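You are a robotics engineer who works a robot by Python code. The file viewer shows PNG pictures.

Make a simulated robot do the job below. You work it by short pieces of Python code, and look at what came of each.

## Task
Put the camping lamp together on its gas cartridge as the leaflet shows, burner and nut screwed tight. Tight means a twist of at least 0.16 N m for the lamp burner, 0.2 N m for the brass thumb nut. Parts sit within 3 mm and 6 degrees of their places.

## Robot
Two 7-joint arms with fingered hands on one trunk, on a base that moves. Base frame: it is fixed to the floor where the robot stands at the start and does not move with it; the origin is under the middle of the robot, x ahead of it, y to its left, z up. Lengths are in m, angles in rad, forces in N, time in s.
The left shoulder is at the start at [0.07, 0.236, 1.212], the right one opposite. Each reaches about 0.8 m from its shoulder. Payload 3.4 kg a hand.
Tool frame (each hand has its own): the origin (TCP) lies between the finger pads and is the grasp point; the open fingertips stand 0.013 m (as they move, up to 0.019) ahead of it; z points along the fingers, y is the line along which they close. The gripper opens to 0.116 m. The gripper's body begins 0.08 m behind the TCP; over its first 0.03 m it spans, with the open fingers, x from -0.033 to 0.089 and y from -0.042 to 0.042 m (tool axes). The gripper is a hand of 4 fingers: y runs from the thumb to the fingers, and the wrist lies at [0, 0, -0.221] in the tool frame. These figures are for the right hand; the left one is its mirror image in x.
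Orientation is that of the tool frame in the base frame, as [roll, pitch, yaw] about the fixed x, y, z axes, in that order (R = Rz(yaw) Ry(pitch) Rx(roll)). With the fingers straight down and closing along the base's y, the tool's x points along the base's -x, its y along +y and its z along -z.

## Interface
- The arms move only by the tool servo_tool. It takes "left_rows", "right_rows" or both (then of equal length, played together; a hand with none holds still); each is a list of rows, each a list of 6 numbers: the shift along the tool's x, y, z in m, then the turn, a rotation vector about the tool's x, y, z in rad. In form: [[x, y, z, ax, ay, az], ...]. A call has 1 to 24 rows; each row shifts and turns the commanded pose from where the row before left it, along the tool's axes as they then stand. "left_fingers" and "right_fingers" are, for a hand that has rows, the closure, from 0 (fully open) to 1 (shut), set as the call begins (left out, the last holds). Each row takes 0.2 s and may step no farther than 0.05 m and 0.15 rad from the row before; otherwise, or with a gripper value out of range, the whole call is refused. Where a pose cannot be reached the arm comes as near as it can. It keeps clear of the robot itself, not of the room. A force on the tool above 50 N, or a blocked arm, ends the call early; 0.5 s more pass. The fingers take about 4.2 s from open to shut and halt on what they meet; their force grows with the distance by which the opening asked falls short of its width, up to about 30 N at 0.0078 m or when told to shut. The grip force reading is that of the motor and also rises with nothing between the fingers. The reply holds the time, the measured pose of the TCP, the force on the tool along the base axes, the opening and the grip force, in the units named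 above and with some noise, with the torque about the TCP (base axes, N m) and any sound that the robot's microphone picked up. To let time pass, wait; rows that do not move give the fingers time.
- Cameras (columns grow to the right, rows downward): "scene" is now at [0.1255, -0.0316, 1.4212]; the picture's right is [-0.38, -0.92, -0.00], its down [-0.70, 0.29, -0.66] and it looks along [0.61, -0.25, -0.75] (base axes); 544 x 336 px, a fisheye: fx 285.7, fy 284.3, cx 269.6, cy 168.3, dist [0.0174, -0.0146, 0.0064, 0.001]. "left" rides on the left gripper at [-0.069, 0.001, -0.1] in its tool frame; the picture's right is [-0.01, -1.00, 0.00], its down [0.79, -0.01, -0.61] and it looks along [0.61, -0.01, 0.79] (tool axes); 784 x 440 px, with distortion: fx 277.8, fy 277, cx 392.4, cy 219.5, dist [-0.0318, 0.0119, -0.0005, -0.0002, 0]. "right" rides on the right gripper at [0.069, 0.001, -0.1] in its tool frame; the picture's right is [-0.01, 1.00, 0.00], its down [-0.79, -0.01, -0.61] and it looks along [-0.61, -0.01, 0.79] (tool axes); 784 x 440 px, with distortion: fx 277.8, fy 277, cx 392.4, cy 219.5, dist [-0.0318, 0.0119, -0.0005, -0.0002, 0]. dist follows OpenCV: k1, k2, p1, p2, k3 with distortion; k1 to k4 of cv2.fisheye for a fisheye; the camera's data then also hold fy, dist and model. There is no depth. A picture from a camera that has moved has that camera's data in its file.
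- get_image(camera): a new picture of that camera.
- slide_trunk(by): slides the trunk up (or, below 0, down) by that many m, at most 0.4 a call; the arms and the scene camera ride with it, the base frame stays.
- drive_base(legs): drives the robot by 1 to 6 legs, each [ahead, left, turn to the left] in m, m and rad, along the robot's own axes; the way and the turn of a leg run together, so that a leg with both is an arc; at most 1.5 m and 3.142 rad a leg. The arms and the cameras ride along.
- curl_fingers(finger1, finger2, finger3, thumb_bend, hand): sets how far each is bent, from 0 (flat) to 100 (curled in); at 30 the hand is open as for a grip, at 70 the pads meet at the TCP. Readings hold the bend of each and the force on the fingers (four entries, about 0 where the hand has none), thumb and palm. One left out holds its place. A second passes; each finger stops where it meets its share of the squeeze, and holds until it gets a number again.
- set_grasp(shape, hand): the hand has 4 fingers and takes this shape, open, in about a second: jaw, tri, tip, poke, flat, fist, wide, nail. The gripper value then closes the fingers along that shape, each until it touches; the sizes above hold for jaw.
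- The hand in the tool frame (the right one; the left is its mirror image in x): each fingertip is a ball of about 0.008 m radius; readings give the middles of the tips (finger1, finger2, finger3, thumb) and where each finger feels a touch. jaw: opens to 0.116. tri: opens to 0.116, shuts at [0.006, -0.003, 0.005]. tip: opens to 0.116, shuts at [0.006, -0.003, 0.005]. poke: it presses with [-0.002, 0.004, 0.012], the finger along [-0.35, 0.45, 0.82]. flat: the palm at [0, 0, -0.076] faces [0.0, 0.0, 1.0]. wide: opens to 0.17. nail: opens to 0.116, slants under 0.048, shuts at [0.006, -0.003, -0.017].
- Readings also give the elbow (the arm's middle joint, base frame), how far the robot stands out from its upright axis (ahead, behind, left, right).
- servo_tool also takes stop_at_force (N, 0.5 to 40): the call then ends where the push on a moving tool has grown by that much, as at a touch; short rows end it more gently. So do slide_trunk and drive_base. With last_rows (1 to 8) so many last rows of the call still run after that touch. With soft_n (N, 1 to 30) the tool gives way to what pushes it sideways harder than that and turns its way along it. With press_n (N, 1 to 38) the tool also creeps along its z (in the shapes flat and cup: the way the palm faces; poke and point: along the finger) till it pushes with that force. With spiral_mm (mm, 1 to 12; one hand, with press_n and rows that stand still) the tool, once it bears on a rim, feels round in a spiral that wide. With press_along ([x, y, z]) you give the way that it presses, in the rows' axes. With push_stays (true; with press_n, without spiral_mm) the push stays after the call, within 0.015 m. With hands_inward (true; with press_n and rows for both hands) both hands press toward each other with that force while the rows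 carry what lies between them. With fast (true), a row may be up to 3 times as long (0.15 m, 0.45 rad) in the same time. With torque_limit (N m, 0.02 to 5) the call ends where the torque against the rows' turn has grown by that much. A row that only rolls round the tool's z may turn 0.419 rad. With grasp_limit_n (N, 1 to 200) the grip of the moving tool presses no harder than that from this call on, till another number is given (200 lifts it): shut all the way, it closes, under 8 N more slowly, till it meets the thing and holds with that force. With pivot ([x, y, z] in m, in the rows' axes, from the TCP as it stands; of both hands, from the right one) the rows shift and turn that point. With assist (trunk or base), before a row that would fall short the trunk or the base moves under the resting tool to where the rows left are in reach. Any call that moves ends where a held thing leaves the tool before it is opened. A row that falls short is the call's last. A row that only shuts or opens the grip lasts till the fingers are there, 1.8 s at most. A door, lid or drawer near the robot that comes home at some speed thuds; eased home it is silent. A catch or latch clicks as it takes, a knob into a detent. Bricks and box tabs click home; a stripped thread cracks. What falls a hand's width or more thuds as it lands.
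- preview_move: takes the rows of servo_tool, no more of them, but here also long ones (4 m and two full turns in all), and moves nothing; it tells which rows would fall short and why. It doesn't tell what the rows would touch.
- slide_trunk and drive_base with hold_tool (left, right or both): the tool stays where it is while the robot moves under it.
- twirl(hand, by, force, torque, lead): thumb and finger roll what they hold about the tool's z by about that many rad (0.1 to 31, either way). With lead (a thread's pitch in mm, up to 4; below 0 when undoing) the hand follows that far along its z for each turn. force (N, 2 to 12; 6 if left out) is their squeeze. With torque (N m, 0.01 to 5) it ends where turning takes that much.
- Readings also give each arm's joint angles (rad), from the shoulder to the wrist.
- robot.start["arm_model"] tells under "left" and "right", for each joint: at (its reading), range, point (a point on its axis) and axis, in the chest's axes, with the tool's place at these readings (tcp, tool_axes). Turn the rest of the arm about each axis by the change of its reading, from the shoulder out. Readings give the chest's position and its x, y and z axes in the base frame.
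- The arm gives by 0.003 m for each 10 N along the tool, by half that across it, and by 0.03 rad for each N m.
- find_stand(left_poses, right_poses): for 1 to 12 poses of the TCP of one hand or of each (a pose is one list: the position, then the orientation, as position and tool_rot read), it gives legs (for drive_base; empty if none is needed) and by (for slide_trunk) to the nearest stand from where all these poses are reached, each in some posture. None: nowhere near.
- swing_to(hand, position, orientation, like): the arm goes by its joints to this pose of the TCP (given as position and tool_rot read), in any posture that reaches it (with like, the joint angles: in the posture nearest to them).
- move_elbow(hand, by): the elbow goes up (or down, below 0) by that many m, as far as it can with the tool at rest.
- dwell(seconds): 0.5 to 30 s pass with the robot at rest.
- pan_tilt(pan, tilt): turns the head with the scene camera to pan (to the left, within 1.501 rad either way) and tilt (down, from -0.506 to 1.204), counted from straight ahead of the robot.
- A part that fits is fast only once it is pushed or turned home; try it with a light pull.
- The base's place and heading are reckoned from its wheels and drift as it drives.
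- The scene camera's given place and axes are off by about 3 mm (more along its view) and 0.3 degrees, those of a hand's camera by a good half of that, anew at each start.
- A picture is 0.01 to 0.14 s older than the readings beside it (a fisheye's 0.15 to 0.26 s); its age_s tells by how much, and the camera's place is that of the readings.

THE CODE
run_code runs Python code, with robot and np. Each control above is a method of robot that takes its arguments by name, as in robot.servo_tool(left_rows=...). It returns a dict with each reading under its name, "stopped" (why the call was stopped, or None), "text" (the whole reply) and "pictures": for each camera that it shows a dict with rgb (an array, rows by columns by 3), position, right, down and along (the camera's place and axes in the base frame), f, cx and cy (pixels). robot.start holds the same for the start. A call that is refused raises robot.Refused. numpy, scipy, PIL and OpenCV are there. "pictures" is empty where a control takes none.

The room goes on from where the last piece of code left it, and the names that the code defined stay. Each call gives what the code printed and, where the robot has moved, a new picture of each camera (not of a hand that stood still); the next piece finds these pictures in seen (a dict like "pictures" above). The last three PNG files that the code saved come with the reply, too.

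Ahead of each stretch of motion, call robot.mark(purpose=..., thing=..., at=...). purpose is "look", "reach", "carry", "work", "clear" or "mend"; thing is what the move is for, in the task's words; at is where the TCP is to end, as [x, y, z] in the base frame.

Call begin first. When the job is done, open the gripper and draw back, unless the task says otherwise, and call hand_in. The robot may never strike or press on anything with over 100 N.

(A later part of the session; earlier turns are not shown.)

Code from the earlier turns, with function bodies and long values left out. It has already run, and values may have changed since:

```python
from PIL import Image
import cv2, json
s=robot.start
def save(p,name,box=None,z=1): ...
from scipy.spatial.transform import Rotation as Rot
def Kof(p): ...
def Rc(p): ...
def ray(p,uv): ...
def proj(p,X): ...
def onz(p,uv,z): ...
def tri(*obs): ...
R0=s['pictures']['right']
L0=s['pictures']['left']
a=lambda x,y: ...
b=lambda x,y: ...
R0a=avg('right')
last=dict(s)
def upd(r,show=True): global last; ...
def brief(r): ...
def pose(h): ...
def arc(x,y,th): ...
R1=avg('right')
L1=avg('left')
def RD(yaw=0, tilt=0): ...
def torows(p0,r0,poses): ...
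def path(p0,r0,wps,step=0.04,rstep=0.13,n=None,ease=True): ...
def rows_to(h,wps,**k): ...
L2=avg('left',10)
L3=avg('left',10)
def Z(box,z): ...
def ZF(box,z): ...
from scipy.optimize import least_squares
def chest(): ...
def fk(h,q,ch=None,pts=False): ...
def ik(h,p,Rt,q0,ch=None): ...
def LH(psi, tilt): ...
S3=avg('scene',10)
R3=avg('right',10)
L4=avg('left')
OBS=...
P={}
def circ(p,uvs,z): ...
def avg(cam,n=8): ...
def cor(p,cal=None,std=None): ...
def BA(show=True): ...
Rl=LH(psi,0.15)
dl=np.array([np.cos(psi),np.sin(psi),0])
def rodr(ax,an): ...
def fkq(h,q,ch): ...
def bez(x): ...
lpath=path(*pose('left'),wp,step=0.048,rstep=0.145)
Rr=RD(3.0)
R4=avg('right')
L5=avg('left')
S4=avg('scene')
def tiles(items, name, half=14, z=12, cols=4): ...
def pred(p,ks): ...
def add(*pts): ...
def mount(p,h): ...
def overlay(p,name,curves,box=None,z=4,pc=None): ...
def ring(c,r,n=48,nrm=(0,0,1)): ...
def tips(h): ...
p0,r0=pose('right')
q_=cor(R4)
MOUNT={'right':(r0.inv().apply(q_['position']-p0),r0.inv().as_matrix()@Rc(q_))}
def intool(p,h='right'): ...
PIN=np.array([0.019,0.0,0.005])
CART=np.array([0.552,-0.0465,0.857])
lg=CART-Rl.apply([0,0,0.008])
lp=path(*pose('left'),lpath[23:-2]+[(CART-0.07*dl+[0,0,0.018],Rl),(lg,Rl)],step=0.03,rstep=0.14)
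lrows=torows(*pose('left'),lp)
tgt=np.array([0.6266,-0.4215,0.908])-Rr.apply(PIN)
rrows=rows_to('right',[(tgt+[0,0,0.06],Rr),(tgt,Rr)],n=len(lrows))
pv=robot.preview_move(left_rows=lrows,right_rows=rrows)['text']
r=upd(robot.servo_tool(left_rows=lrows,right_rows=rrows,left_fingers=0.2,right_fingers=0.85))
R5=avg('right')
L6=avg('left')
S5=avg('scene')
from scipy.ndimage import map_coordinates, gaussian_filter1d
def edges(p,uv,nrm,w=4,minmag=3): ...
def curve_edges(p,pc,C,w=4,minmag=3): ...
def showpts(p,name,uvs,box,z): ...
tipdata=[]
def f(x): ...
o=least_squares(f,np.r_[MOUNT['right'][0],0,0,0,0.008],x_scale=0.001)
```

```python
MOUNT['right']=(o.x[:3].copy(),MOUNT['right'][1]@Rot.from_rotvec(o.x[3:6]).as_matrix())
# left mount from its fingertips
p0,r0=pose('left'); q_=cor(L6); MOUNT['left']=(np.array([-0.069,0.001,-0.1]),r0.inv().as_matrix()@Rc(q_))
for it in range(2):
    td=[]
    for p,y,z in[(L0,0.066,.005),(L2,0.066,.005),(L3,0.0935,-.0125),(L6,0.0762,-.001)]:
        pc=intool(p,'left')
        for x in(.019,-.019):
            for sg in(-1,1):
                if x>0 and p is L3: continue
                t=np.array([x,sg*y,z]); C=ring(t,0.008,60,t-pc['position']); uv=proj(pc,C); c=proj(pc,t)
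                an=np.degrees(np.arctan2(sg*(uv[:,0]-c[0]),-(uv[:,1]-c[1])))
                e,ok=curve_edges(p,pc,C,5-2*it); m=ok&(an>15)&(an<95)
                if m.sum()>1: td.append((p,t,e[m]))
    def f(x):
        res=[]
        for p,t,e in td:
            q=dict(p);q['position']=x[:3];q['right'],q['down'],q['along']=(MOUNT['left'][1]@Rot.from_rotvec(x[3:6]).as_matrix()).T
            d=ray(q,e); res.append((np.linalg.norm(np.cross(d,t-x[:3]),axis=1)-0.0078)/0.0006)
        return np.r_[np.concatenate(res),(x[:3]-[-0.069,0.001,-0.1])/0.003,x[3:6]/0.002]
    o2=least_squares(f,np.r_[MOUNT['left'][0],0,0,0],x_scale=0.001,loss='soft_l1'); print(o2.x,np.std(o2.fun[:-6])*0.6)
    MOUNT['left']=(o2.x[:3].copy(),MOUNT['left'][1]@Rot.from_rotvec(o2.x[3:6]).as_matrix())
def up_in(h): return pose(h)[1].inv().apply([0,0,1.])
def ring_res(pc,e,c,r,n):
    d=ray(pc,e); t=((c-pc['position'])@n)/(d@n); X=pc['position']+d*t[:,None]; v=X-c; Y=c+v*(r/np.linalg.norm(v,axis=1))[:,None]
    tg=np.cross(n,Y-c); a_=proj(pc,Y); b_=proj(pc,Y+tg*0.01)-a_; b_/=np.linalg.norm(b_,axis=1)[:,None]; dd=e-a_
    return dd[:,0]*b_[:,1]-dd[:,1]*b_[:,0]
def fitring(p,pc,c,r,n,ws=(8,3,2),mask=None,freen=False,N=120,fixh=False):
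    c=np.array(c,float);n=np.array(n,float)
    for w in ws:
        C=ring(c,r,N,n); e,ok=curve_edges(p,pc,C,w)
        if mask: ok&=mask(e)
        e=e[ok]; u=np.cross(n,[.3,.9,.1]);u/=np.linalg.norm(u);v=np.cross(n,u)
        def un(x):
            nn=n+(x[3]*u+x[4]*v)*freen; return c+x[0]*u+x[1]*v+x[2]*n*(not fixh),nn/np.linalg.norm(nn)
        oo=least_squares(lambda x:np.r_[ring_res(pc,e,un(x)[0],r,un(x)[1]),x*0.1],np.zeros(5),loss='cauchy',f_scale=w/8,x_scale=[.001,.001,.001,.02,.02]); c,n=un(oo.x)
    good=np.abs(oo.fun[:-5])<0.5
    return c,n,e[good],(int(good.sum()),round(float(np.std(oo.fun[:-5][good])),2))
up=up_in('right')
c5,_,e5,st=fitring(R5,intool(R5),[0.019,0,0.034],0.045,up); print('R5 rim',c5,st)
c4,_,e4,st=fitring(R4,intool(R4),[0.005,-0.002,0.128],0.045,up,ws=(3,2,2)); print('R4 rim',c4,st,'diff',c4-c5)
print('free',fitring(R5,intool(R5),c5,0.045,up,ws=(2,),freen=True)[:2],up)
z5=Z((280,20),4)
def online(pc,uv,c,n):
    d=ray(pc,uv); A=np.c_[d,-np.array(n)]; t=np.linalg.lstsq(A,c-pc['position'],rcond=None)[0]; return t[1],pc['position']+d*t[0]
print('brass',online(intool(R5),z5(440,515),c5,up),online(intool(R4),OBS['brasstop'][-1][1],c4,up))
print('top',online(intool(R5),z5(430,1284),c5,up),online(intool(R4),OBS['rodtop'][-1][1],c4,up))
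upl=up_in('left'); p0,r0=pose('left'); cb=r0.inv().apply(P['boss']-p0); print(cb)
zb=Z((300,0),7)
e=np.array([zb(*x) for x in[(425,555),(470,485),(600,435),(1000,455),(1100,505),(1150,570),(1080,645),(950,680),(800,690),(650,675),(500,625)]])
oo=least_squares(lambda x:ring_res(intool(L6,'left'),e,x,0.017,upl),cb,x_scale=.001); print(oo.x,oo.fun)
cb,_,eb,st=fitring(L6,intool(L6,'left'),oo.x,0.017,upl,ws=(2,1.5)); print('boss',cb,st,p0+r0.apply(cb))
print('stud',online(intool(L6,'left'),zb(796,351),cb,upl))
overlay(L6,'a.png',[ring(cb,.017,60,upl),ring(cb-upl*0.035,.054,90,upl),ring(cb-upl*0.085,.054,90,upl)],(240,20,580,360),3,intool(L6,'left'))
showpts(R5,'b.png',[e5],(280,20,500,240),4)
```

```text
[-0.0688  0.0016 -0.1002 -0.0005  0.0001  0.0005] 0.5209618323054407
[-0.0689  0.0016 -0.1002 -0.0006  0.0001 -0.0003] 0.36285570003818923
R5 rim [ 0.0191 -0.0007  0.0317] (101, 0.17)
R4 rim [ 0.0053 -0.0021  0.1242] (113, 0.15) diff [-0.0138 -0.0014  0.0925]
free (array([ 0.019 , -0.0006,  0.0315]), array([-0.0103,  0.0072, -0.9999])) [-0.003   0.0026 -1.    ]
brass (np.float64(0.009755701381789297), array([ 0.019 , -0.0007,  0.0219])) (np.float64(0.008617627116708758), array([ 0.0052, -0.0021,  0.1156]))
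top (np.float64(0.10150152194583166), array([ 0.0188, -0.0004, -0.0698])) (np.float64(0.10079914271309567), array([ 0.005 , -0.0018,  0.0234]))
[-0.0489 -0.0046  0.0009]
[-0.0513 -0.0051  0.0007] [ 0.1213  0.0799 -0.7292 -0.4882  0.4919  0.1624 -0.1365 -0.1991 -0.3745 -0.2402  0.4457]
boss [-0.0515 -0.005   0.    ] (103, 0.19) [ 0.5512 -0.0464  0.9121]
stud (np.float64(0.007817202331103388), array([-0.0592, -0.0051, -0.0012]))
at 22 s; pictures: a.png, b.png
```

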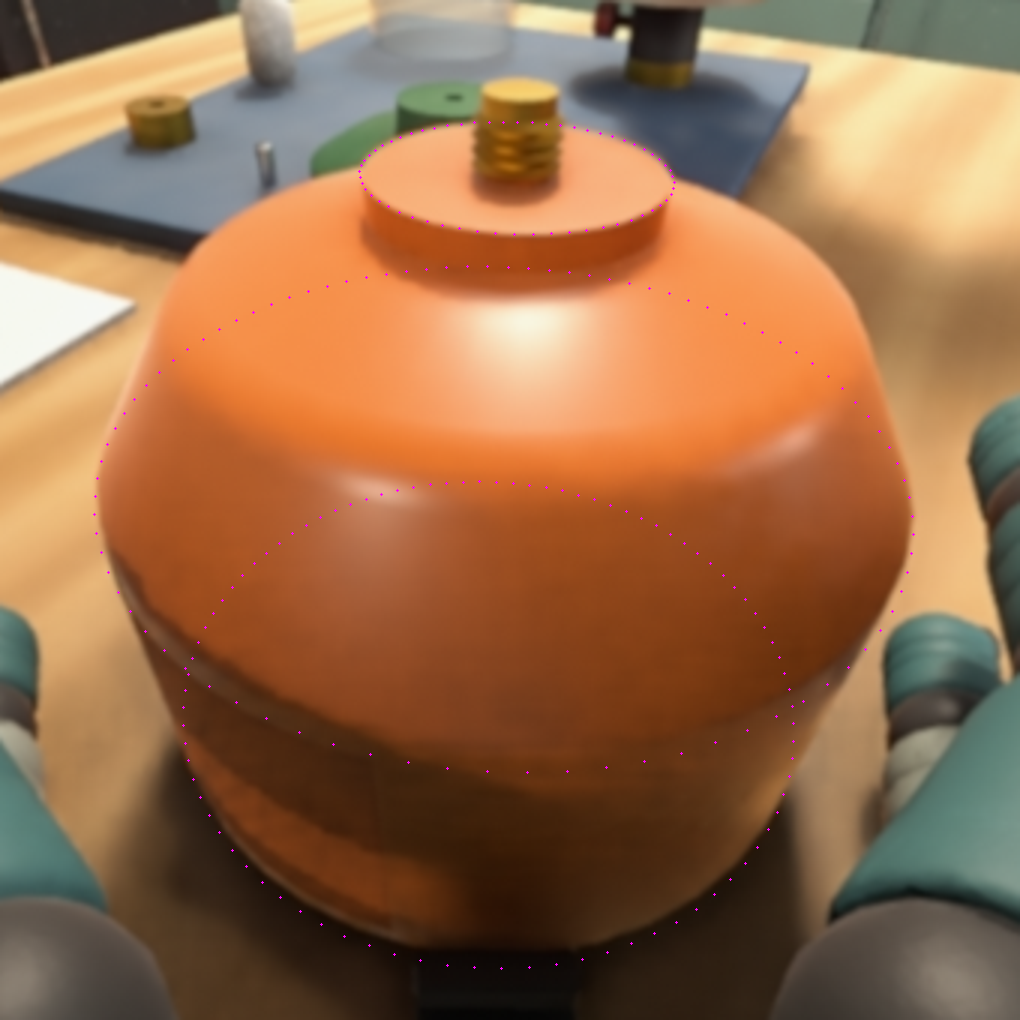

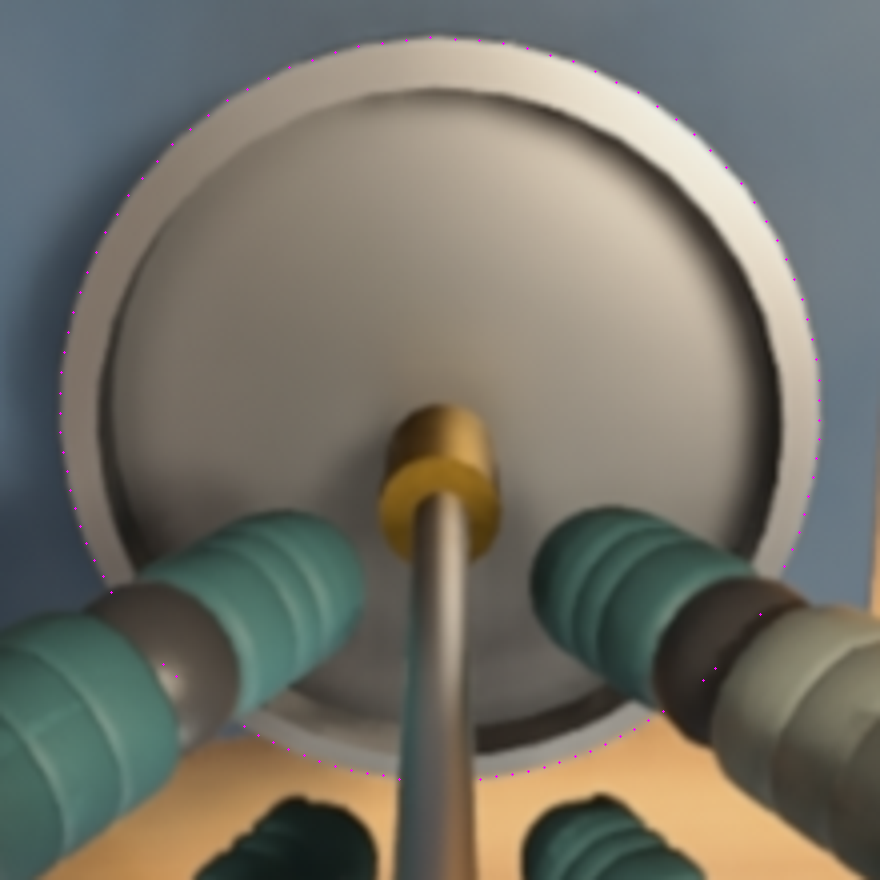

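```python
O=[0,0,0,0,0,0]
robot.mark(purpose='reach',thing='lamp burner and gas cartridge',at=list(map(float,pose('right')[0])))
r=upd(robot.servo_tool(left_rows=[[0.004,-0.005,0.0006,0,0,0]]+[O]*6,right_rows=[[0,-0.0006,0,0,0,0]]+[O]*6,left_fingers=1.0,right_fingers=1.0,grasp_limit_n=25))
print(r['text'])
R6=avg('right');L7=avg('left')
up=up_in('right');c6,n6,e,st=fitring(R6,intool(R6),c5,0.045,up,freen=True);print('rim',c6,n6,st)
upl=up_in('left');cb,_,eb,st=fitring(L7,intool(L7,'left'),cb-[0.004,-0.005,0.0006],0.017,upl,ws=(4,2,1.5)); print('boss',cb,st,pose('left')[0]+pose('left')[1].apply(cb))
overlay(L7,'a.png',[ring(cb,.017,60,upl)],(290,0,500,130),6,intool(L7,'left'))
save(R6,'b.png',(280,20,500,360),4)
```

```text
t 25.0 stopped: None {'left_mean force': [-0.28, 0.28, 0.28], 'left_touch': [[-0.0185, 0.055, 0.0013], [0.0181, 0.0539, 0.0063], [0.019, -0.0507, 0.0032], [-0.0183, -0.0521, 0.0013]], 'right_mean force': [-0.11, -0.08, 0.18], 'right_touch': [[0.0187, 0.0029, 0.0045], None, None, [0.0189, -0.0025, 0.003]], "left joints allow a turn about the tool's z of": [2.967, -3.491], "right joints allow a turn about the tool's z of": [3.665, -2.094]}
  L [ 0.5453 -0.0394  0.856 ] [-3.136  1.414  2.024] F [-1.0, -0.5, 1.0] T [0.02, 0.01, 0.08] gap 0.1013 grip 24.7 ff [23.9, 21.7, 23.2, 0.0, 24.2, 0.1] q [0.271, 0.62, -0.983, 1.656, 2.272, -0.545, -0.232]
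  R [ 0.6099 -0.4193  0.9125] [ 3.139  0.003 -0.143] F [-0.4, -0.2, 0.5] T [0.01, 0.04, -0.01] gap 0.0025 grip 25.5 ff [23.5, 0.0, 0.0, 0.0, 23.3, 0.0] q [0.326, 1.759, -0.686, 2.058, -1.574, 1.178, -0.764]
time_s: 25.0
left_position: [0.5453, -0.0394, 0.856]
left_tool_rot: [-3.136, 1.414, 2.024]
left_contact_force: [-1.0, -0.5, 1.0]
left_mean force: [-0.28, 0.28, 0.28]
left_wrist_torque: [0.02, 0.01, 0.08]
left_finger_gap: 0.1013
left_grip_force: 24.7
left_shape: wide
left_bend: [34.0, 35.0, 37.0, 36.0]
left_finger forces: [23.9, 21.7, 23.2, 0.0, 24.2, 0.1]
left_fingertips: [[-0.0192, 0.0603, 0.0049], [0.019, 0.0594, 0.005], [0.0189, -0.0568, 0.0054], [-0.0184, -0.0573, 0.0052]]
left_touch: [[-0.0185, 0.055, 0.0013], [0.0181, 0.0539, 0.0063], [0.019, -0.0507, 0.0032], [-0.0183, -0.0521, 0.0013]]
left_joint angles: [0.271, 0.62, -0.983, 1.656, 2.272, -0.545, -0.232]
left_elbow: [0.2021, 0.304, 0.9881]
right_position: [0.6099, -0.4193, 0.9125]
right_tool_rot: [3.139, 0.003, -0.143]
right_contact_force: [-0.4, -0.2, 0.5]
right_mean force: [-0.11, -0.08, 0.18]
right_wrist_torque: [0.01, 0.04, -0.01]
right_finger_gap: 0.0025
right_grip_force: 25.5
right_shape: tip
right_bend: [70.0, 72.0, 72.0, 69.0]
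right_finger forces: [23.5, 0.0, 0.0, 0.0, 23.3, 0.0]
right_fingertips: [[0.0192, 0.0087, 0.0038], [-0.0187, 0.0047, 0.0027], [-0.0186, -0.006, 0.003], [0.0197, -0.0073, 0.0029]]
right_touch: [[0.0187, 0.0029, 0.0045], -, -, [0.0189, -0.0025, 0.003]]
right_joint angles: [0.326, 1.759, -0.686, 2.058, -1.574, 1.178, -0.764]
right_elbow: [0.369, -0.5699, 1.2505]
left joints allow a turn about the tool's z of: [2.967, -3.491]
right joints allow a turn about the tool's z of: [3.665, -2.094]
trunk travel left (down, up): [-0.719, 0.221]
robot x, y, heading: [0.1584, -0.1019, 0.265]
stands out: [0.462, 0.263, 0.451, 0.574]
chest position: [0.1593, -0.1004, 1.2121]
chest axes: [[0.9641, 0.2655, -0.0015], [-0.2655, 0.9641, 0.0011], [0.0017, -0.0006, 1.0]]
head pan, tilt: [-0.391, 0.852]
rim [ 0.019  -0.0001  0.0346] [-0.0688  0.1113 -0.9914] (57, 0.26)
boss [-0.0563  0.0013  0.0002] (109, 0.14) [ 0.5504 -0.0469  0.9116]
at 25 s; pictures: scene, right, left, a.png, b.png
```

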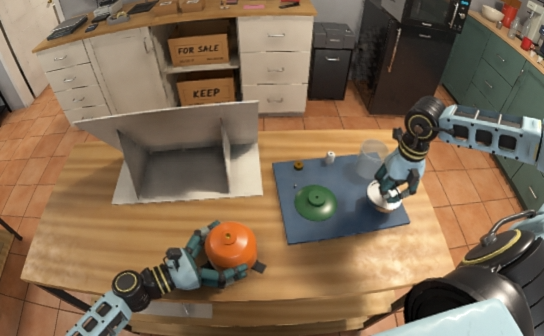

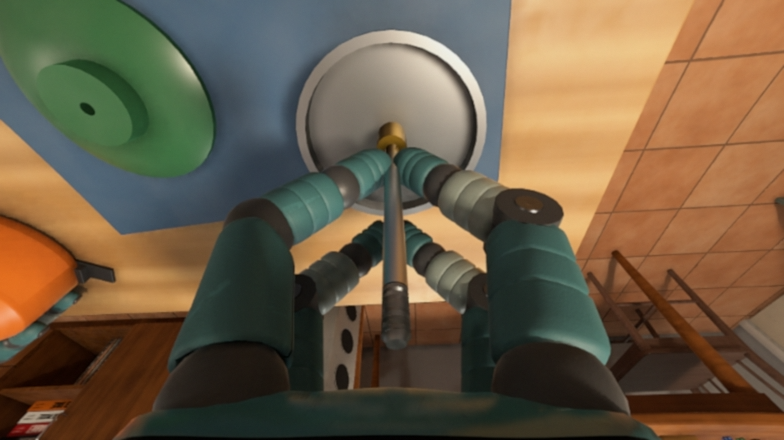

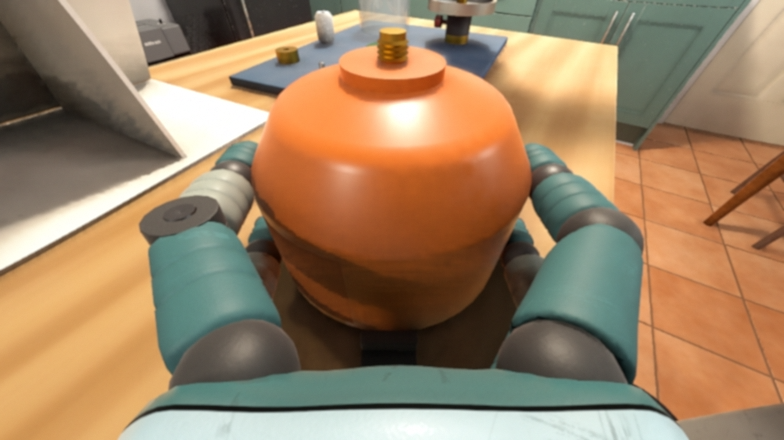

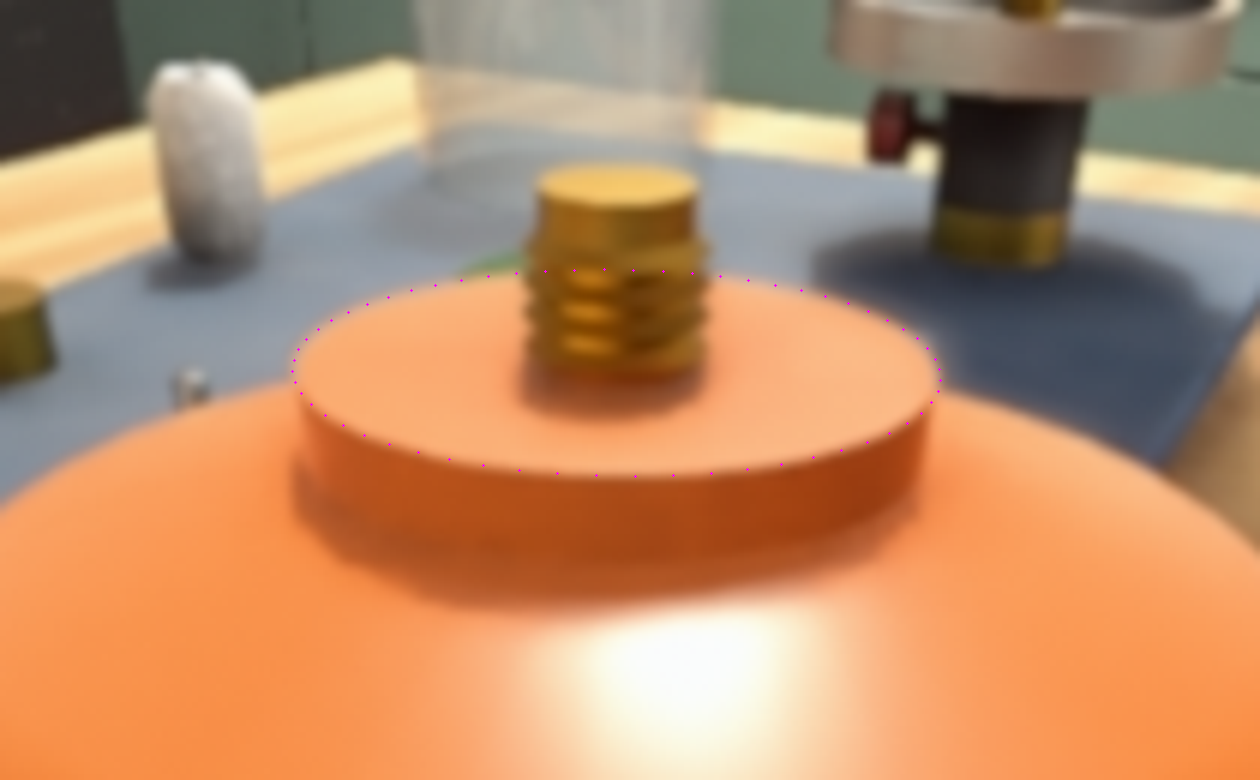

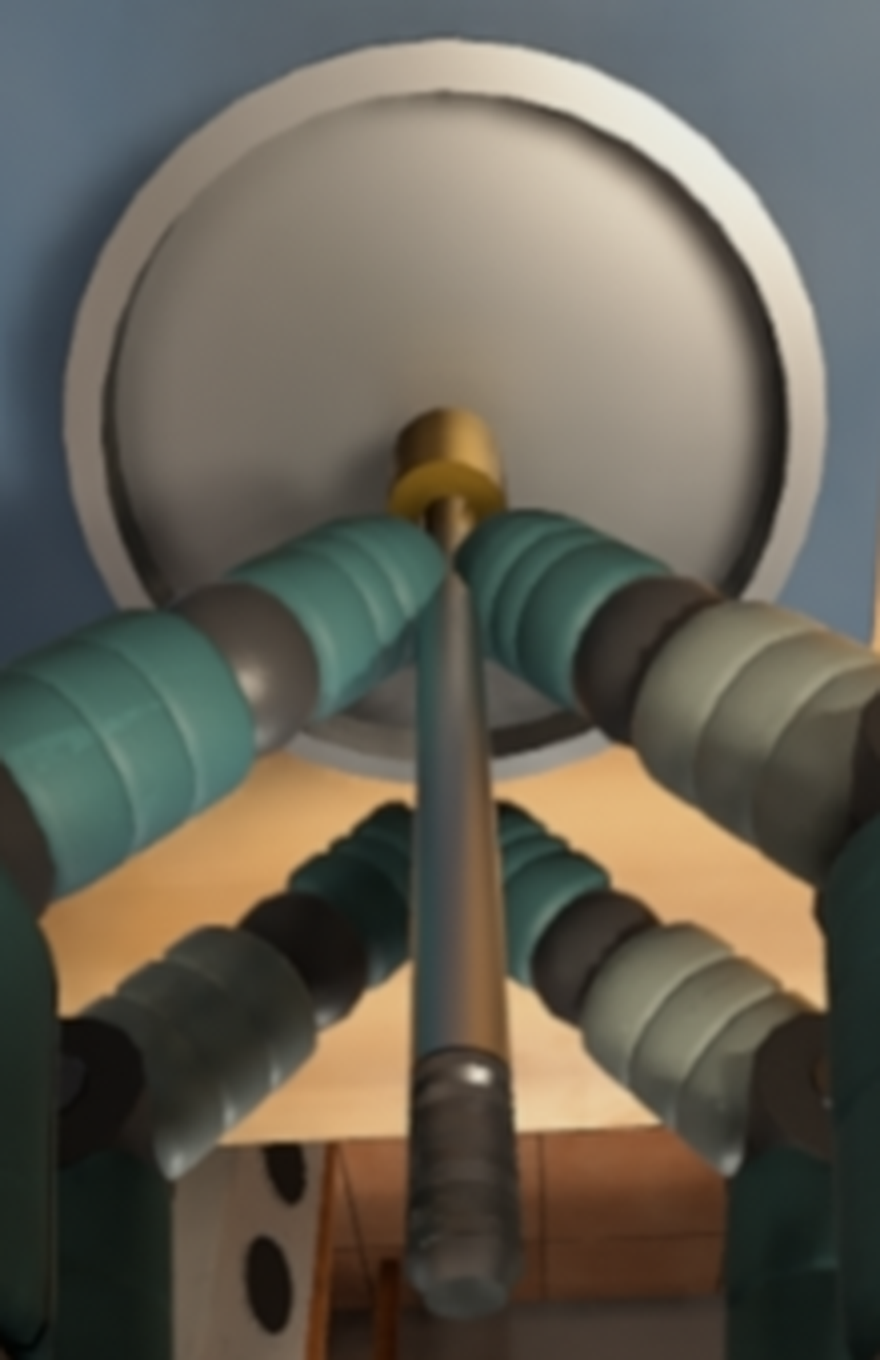

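```python
NOM={'right':(np.array([0.069,0.001,-0.1]),np.array([[-0.0100,0.9999,0.0005],[-0.7957,-0.0076,-0.6056],[-0.6056,-0.0064,0.7957]]).T),
     'left':(np.array([-0.069,0.001,-0.1]),np.array([[-0.0090,-1,0.0001],[0.7945,-0.0072,-0.6073],[0.6073,-0.0053,0.7945]]).T)}
def campose(p,h):
    R=Rot.from_matrix(Rc(p)@NOM[h][1].T); return p['position']-R.apply(NOM[h][0]),R
for n,p in[('R3',R3),('R4',R4),('R5',R5),('R6',R6),('L6',L6),('L7',L7)]:
    pp,RR=campose(p,'right' if n[0]=='R' else 'left'); print(n,pp,RR.as_euler('xyz'))
t1=np.array([0.629,-0.4207,1.0])-Rr.apply([0.006,-0.003,0.005]); print('cmd d1',t1-[0.5964,-0.3207,1.1071],'cam',campose(R4,'right')[0]-campose(R3,'right')[0])
print('cmd d2',tgt-[0.6217,-0.4229,1.0059],'cam',campose(R5,'right')[0]-campose(R4,'right')[0])
print('cmd d3',Rr.apply([0,-.0006,0]),'cam',campose(R6,'right')[0]-campose(R5,'right')[0])
print('cmd l',Rl.apply([0.004,-0.005,0.0006]),'cam',campose(L7,'left')[0]-campose(L6,'left')[0])
print(S3['position'],S4['position'],S5['position'],seen['scene']['position'])
```

```text
R3 [ 0.5975 -0.3181  1.1076] [-3.1415 -0.002  -2.8716]
R4 [ 0.6215 -0.4233  1.0051] [ 3.1405  0.0019 -0.1429]
R5 [ 0.6075 -0.4199  0.9126] [ 3.1396  0.0035 -0.1417]
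R6 [ 0.6073 -0.4194  0.9131] [ 3.1401  0.0043 -0.1436]
L6 [ 0.5514 -0.0368  0.8588] [-3.1322  1.418   2.0251]
L7 [ 0.5457 -0.0403  0.8545] [-3.1309  1.417   2.0267]
cmd d1 [ 0.0262 -0.1021 -0.1021] cam [ 0.0241 -0.1051 -0.1024]
cmd d2 [-0.0139  0.0041 -0.0929] cam [-0.0141  0.0033 -0.0925]
cmd d3 [ 0.0001  0.0006 -0.    ] cam [-0.0001  0.0005  0.0005]
cmd l [-0.0045 -0.0021 -0.004 ] cam [-0.0057 -0.0035 -0.0043]
[ 0.2851 -0.0927  1.421 ] [ 0.2847 -0.095   1.4211] [ 0.2852 -0.0958  1.4217] [ 0.285  -0.0961  1.4217]
at 25 s; pictures: none, as the robot has not moved
```

```python
def pose(h): return campose(robot.get_image(camera=h)['pictures'][h],h)
def world(p):
    h=p['cam']
    if h=='scene': return cor(p)
    p0,r0=campose(p,h); q=dict(p); q['position']=p0+r0.apply(MOUNT[h][0]); q['right'],q['down'],q['along']=(r0.as_matrix()@MOUNT[h][1]).T; return q
def prow(h,wps,pt,**k):
    # rows that take the tool point pt through the waypoints
    p0,r0=pose(h); ps=path(p0+r0.apply(pt),r0,wps,**k)
    return torows(p0,r0,[(p-r.apply(pt),r) for p,r in ps])
ZZ=np.array([0,0,1.])
BOSS=fitring(L7,world(L7),[0.551,-0.047,0.91],0.017,ZZ,ws=(5,3,2,1.5)); print(BOSS[0],BOSS[3]); BOSS=BOSS[0]
print(fitring(L6,world(L6),BOSS,0.017,ZZ,ws=(4,3,2,1.5))[0::3])
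PIN=np.array([0.019,0.0004,0.0035])
p0,r0=pose('right'); g=p0+r0.apply(PIN); print(g)
wps=[(g+[0,0,0.02],r0),(g+[-0.01,0.04,0.075],RD(3.45)),([0.575,-0.26,g[2]+0.11],RD(4.7)),([0.545,-0.132,g[2]+0.112],RD(5.7))]
rows=prow('right',wps,PIN,step=0.02,rstep=0.13,n=24)
print(np.array(rows).round(3))
pv=robot.preview_move(right_rows=rows)['text'];print(pv)
assert 'every row' in pv
robot.mark(purpose='carry',thing='lamp burner',at=[0.569,-0.051,1.003])
r=upd(robot.servo_tool(right_rows=rows))
R7=avg('right');L8=avg('left');S6=avg('scene')
save(R7,'a.png',(260,0,660,380),3)
```

```text
[ 0.5506 -0.0474  0.9102] (107, 0.19)
(array([ 0.5504, -0.0462,  0.9096]), (101, 0.16))
[ 0.626  -0.4225  0.9095]
[[-0.     0.    -0.01   0.     0.     0.   ]
 [-0.001 -0.    -0.019  0.     0.001 -0.057]
 [-0.003 -0.006 -0.017  0.     0.001 -0.117]
 [-0.003 -0.01  -0.015  0.     0.001 -0.109]
 [-0.002 -0.012 -0.012  0.     0.001 -0.12 ]
 [-0.    -0.01  -0.007  0.     0.    -0.124]
 [ 0.001 -0.01  -0.006  0.     0.    -0.124]
 [ 0.002 -0.01  -0.005 -0.     0.    -0.124]
 [ 0.004 -0.009 -0.005  0.     0.    -0.124]
 [ 0.005 -0.009 -0.004  0.     0.    -0.124]
 [ 0.007 -0.009 -0.003  0.     0.    -0.124]
 [ 0.008 -0.008 -0.003 -0.     0.    -0.124]
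 [ 0.01  -0.007 -0.002 -0.     0.    -0.124]
 [ 0.011 -0.006 -0.002  0.     0.    -0.124]
 [ 0.012 -0.004 -0.001 -0.     0.    -0.124]
 [ 0.014 -0.002 -0.001 -0.     0.    -0.124]
 [ 0.015 -0.001 -0.     0.     0.    -0.124]
 [ 0.016  0.001 -0.     0.     0.    -0.124]
 [ 0.016  0.003 -0.     0.     0.    -0.124]
 [ 0.016  0.006 -0.    -0.     0.    -0.124]
 [ 0.016  0.008 -0.    -0.     0.    -0.124]
 [ 0.016  0.01  -0.     0.     0.    -0.124]
 [ 0.015  0.012 -0.     0.     0.    -0.124]
 [ 0.007  0.007 -0.     0.     0.    -0.062]]
every row is in reach
right fingertips at the last pose, as now bent (base frame): [[0.549, -0.125, 1.021], [0.579, -0.148, 1.022], [0.573, -0.156, 1.022], [0.54, -0.137, 1.021]]
t 30.7 stopped: None {'left_touch': [[-0.019, 0.0547, 0.002], [0.0186, 0.054, 0.0056], [0.0193, -0.0515, 0.0028], [-0.0186, -0.0513, 0.0027]], 'right_touch': [[0.0194, 0.0031, 0.0041], None, None, [0.0196, -0.0037, 0.0037]], "right joints allow a turn about the tool's z of": [5.585, -0.349]}
  L [ 0.5454 -0.0393  0.856 ] [-3.134  1.416  2.02 ] F [-0.5, -0.7, 0.6] T [0.09, 0.06, 0.02] gap 0.1013 grip 25.5 ff [23.9, 21.7, 23.5, 0.0, 24.6, 0.0] q [0.284, 0.627, -1.002, 1.658, 2.295, -0.536, -0.246]
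  R [ 0.5602 -0.1395  1.0239] [3.135 0.006 2.56 ] F [0.2, 0.7, 0.0] T [0.0, -0.02, 0.0] gap 0.0025 grip 24.8 ff [23.5, 0.0, 0.0, 0.1, 23.4, 0.0] q [1.351, 0.846, -1.227, 2.178, -1.599, 1.798, -2.56]
at 31 s; pictures: scene, right, a.png
```

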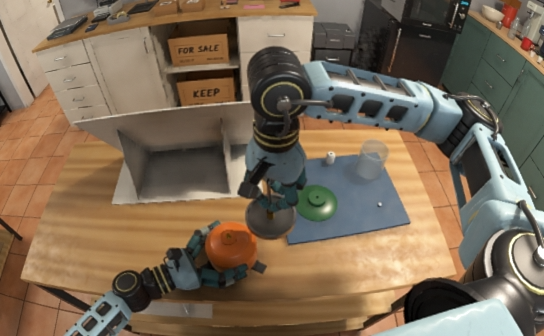

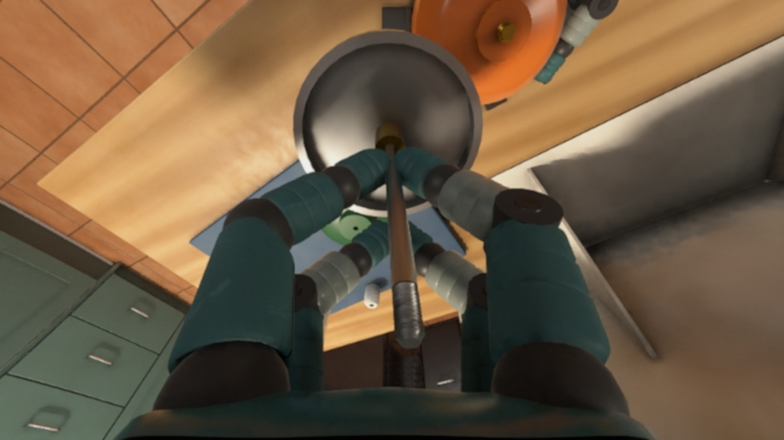

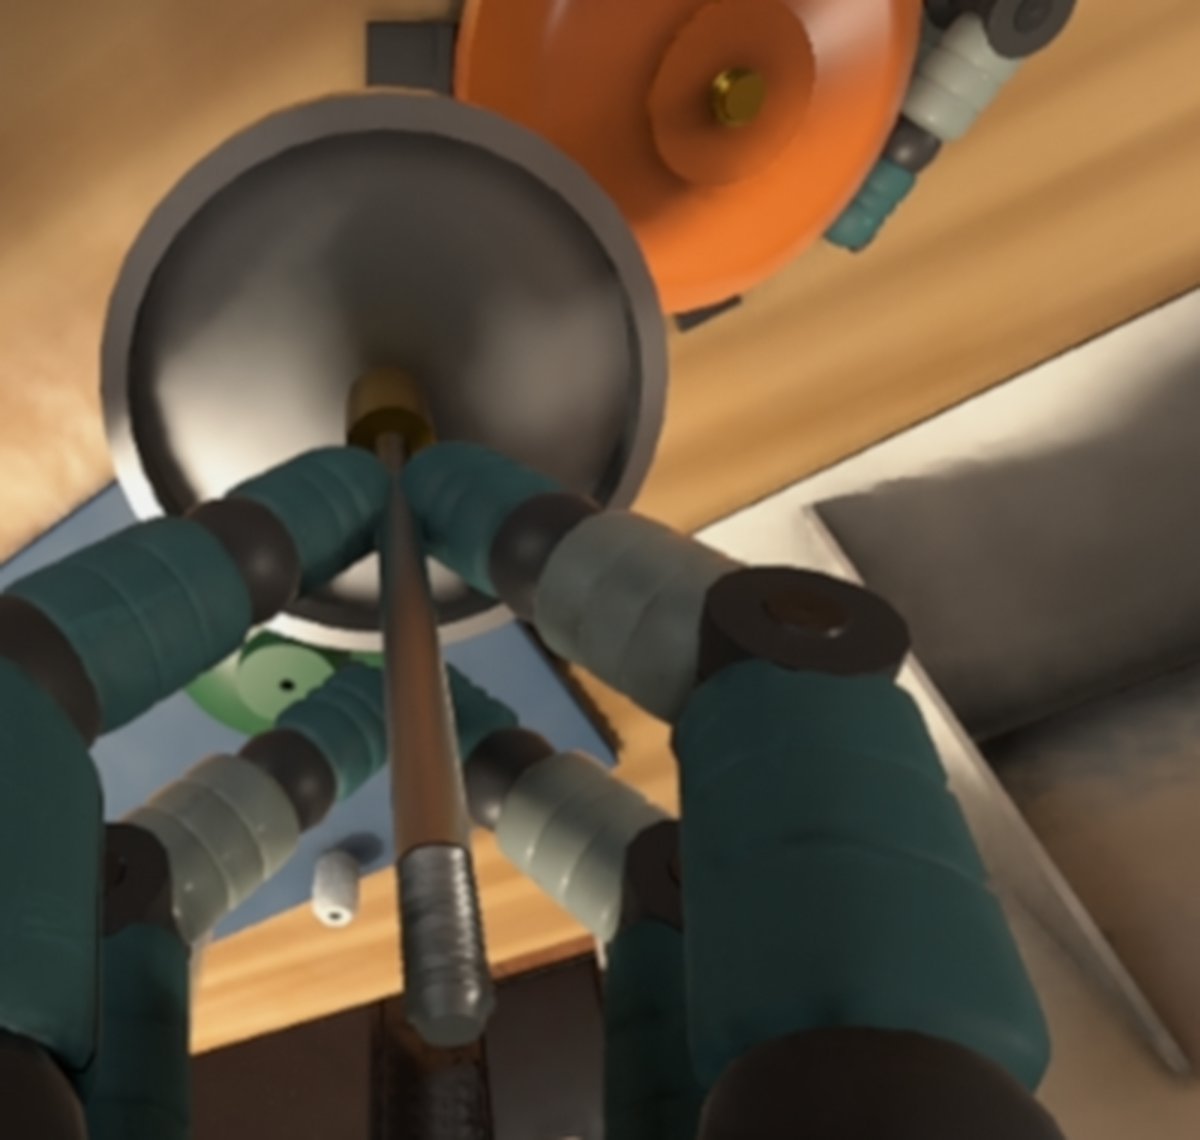

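```python
def rod_edges(p,pc,c,n,hs,r=0.0025,w=4):
    E=[]
    for sg in(-1,1):
        A=c+np.outer(hs,n); side=np.cross(n,A[0]-pc['position']); side/=np.linalg.norm(side)
        e,ok=curve_edges(p,pc,A+sg*r*side,w); E.append(e[ok])
    return E
def fitburner(p,pc,c,top,Lr=0.101,ws=(5,3,2),hs=np.linspace(0.055,0.088,25)):
    c=np.array(c,float)
    def axis(c):
        d=ray(pc,top); o=pc['position']-c; b_=o@d; disc=np.sqrt(b_*b_-(o@o-Lr*Lr)); return (o+d*(-b_-disc))/Lr
    n=axis(c); rr=0.0025
    for w in ws:
        e,ok=curve_edges(p,pc,ring(c,0.045,150,n),w); e=e[ok]
        E=rod_edges(p,pc,c,n,hs,rr,w)
        u=np.cross(n,[.3,.9,.1]);u/=np.linalg.norm(u);v=np.cross(n,u)
        def un(x): nn=n+x[3]*u+x[4]*v; return c+x[:3],nn/np.linalg.norm(nn)
        def f(x):
            cc,nn=un(x); res=[ring_res(pc,e,cc,0.045,nn),(proj(pc,cc+nn*Lr)-top)*0.5]
            for ee in E:
                d=ray(pc,ee); m=np.cross(d,nn); m/=np.linalg.norm(m,axis=1)[:,None]; res.append((np.abs(m@(cc-pc['position']))-x[5])/0.0003)
            return np.concatenate(res)
        oo=least_squares(f,np.r_[np.zeros(5),rr],loss='cauchy',f_scale=w/8,x_scale=[.001,.001,.001,.02,.02,.001]); c,n=un(oo.x); rr=oo.x[5]
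    return c,n,rr,int((np.abs(oo.fun)<.5).sum())
z7=Z((260,0),3)
print(fitburner(R5,intool(R5),c5,np.array(z5(430,1284))))
c7,n7,rr,k=fitburner(R7,intool(R7),c5,np.array(z7(447,1030))); print(c7,n7,rr,k,up_in('right'))
W7=world(R7)
print('stud',onz(W7,z7(741,94),BOSS[2]+0.008),fitring(R7,W7,BOSS,0.017,ZZ,ws=(4,3,2),fixh=True)[0::3],BOSS)
print('tri',tri((W7,z7(741,94)),(world(L8),Z((290,0),6)(618,187))))
print(fitring(L8,world(L8),BOSS,0.017,ZZ,ws=(4,3,2,1.5))[0::3])
print('cap',tri((W7,z7(287,685)),(world(R5),(86,108)),(world(R4),OBS['cap'][6][1])),'mantle',onz(W7,z7(335,916),0.8656))
overlay(R7,'a.png',[ring(c7,.045,90,n7),c7+np.outer(np.linspace(0,.101,30),n7)],(280,20,500,360),3,intool(R7))
save(S6,'b.png',(280,130,420,240),8)
save(L8,'c.png',(220,0,560,120),5)
```

```text
(array([ 0.019 , -0.0007,  0.0315]), array([-0.0097,  0.002 , -1.    ]), np.float64(0.0029607464052415033), 175)
[ 0.0188 -0.0011  0.0311] [ 0.0149  0.0499 -0.9986] 0.003063811522444259 135 [-0.0078  0.0049 -1.    ]
stud [ 0.5502 -0.048   0.9182] (array([ 0.5514, -0.0477,  0.9102]), (84, 0.18)) [ 0.5506 -0.0474  0.9102]
tri (array([ 0.5506, -0.0478,  0.9179]), [0.54, 1.14])
(array([ 0.5513, -0.0483,  0.9099]), (108, 0.22))
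cap (array([ 0.6602, -0.2603,  0.856 ]), [0.27, 0.42, 0.74]) mantle [ 0.7899 -0.3305  0.8656]
at 31 s; pictures: a.png, b.png, c.png
```

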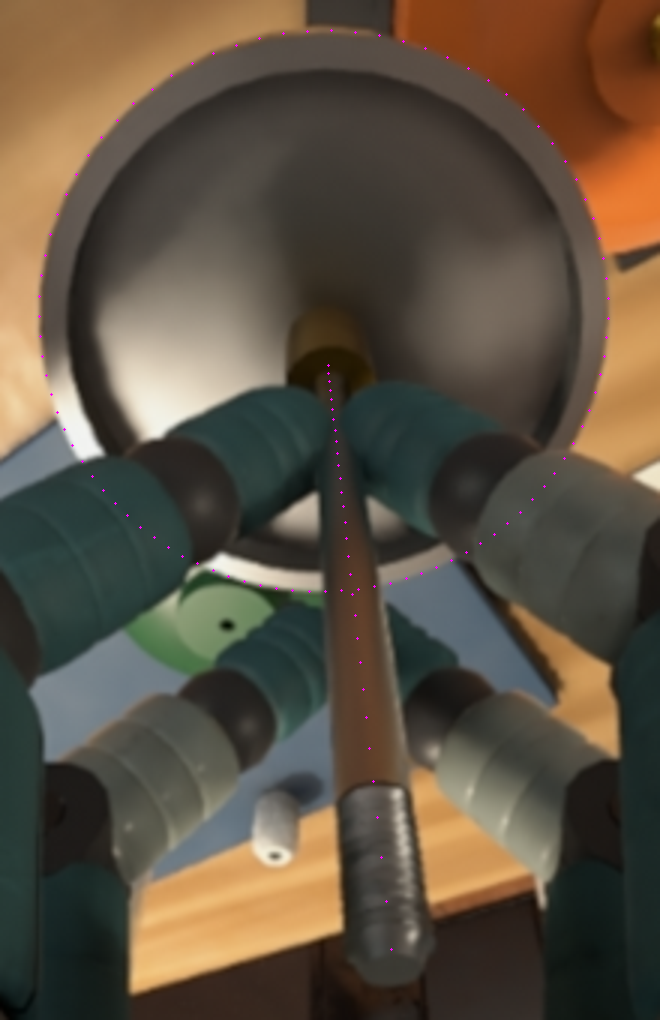

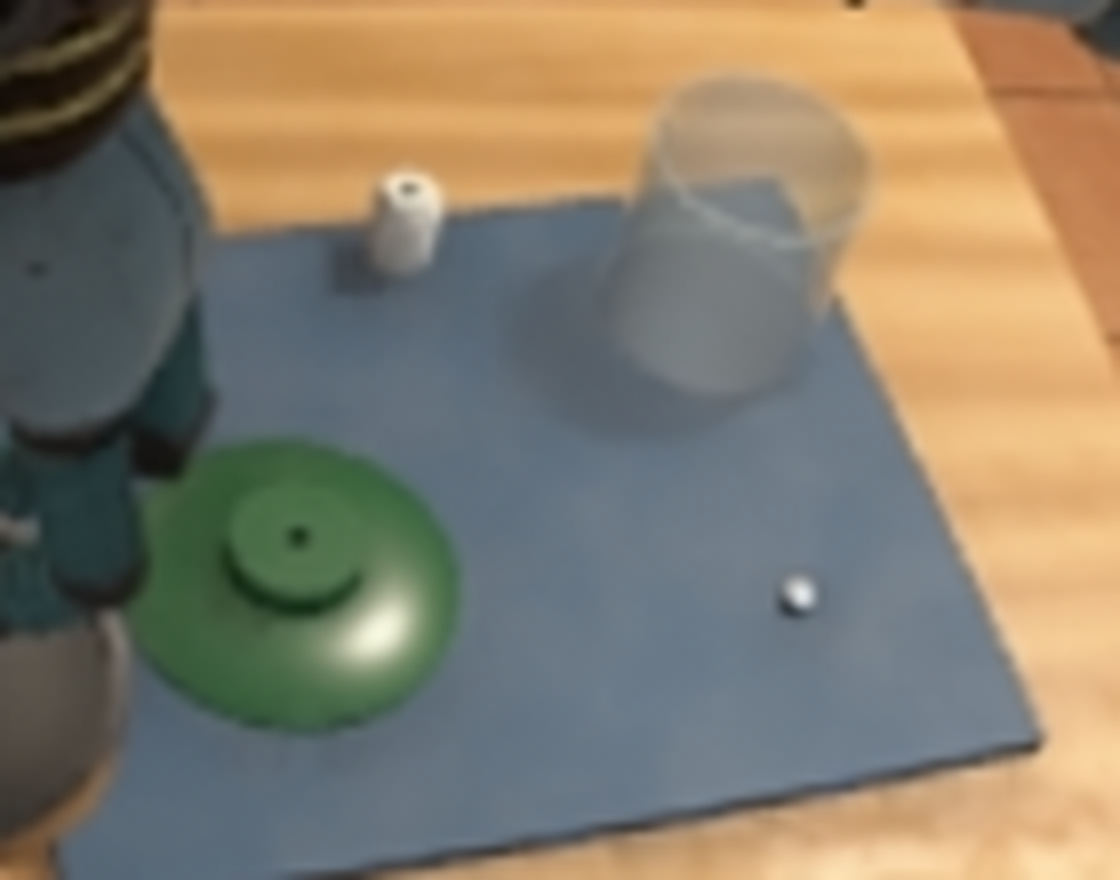

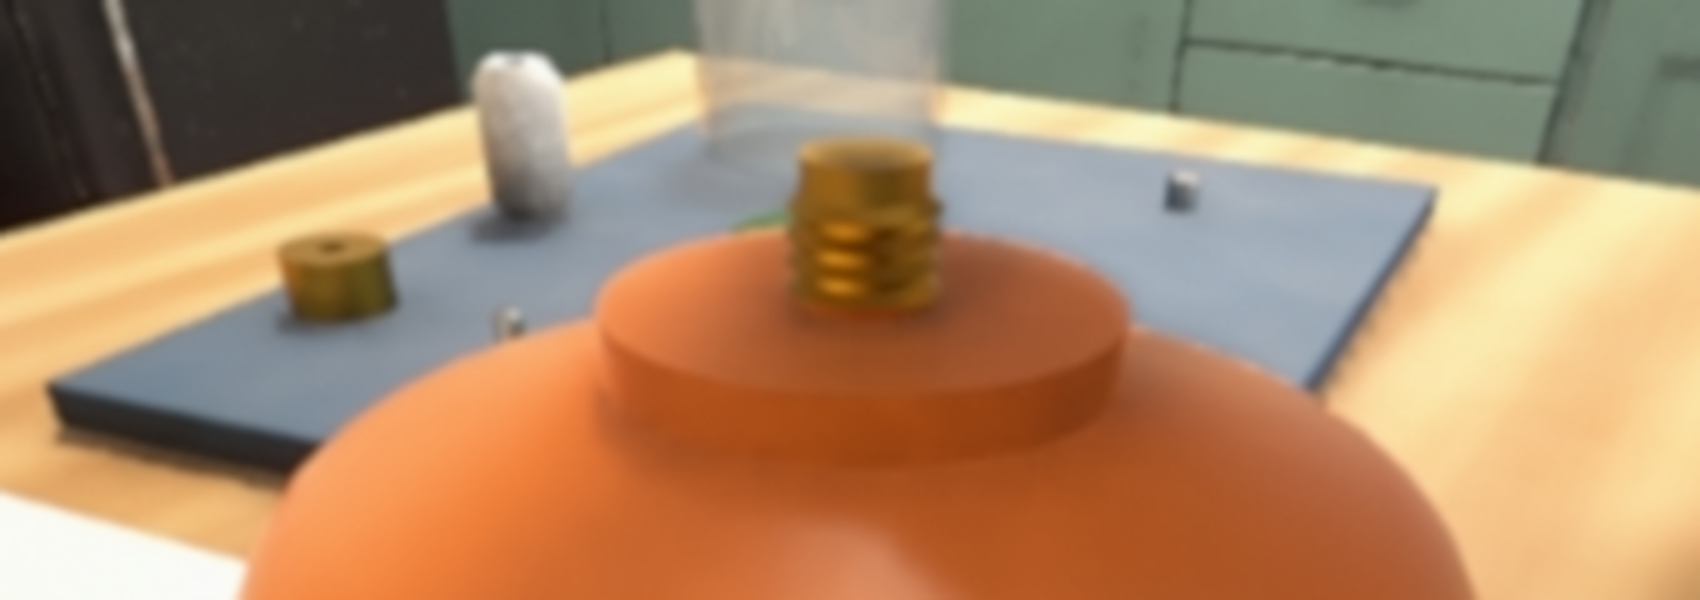

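```python
def align(n,to=(0,0,-1.)):
    n=np.array(n)/np.linalg.norm(n); ax=np.cross(n,to); s_=np.linalg.norm(ax)
    return Rot.from_rotvec(ax/max(s_,1e-9)*np.arctan2(s_,n@to))
AX=np.array([0.5508,-0.0477])
bot=c7-0.052*n7; Al=align(n7)
p0,r0=pose('right'); print(p0+r0.apply(bot))
rows=prow('right',[([AX[0]-0.001,AX[1]-0.015,0.935],RD(6.1)*Al),([AX[0],AX[1],0.9225],RD(6.2)*Al)],bot,step=0.015)
pv=robot.preview_move(right_rows=rows)['text'];print(len(rows),pv)
assert 'every row' in pv
r=upd(robot.servo_tool(right_rows=rows))
R8=avg('right');L9=avg('left')
save(L9,'a.png',(310,0,480,100),8)
overlay(R8,'b.png',[ring(c7,.045,90,n7),c7+np.outer(np.linspace(0,.101,30),n7)],(280,0,500,360),3,intool(R8))
p0,r0=pose('right'); print(p0+r0.apply(bot),r0.apply(n7))
```

```text
[ 0.5436 -0.1335  0.9419]
8 every row is in reach
right fingertips at the last pose, as now bent (base frame): [[0.552, -0.041, 1.002], [0.59, -0.048, 1.002], [0.589, -0.058, 1.002], [0.551, -0.056, 1.002]]
t 33.1 stopped: None {'left_touch': [[-0.0195, 0.0545, 0.0018], [0.0186, 0.0551, 0.0055], [0.0192, -0.0525, 0.0026], [-0.0184, -0.0519, 0.0018]], 'right_touch': [[0.0192, 0.0032, 0.0044], None, None, [0.019, -0.0023, 0.0038]], "right joints allow a turn about the tool's z of": [5.934, 0.0]}
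  L [ 0.5454 -0.0392  0.856 ] [-3.136  1.416  2.019] F [-1.2, -2.2, 0.0] T [0.08, 0.05, 0.09] gap 0.1013 grip 25.2 ff [23.9, 21.6, 23.6, 0.1, 24.4, 0.0] q [0.283, 0.625, -1.002, 1.655, 2.297, -0.536, -0.251]
  R [ 0.5708 -0.0495  1.0054] [ 3.087 -0.014  3.052] F [-0.6, -0.2, -1.8] T [0.01, -0.01, -0.01] gap 0.0025 grip 24.5 ff [23.5, 0.1, 0.0, 0.0, 23.5, 0.1] q [1.492, 0.585, -1.447, 1.939, -1.599, 1.611, -3.005]
[ 0.5519 -0.0472  0.9238] [-0.0025 -0.0067  1.    ]
at 33 s; pictures: scene, right, a.png, b.png
```

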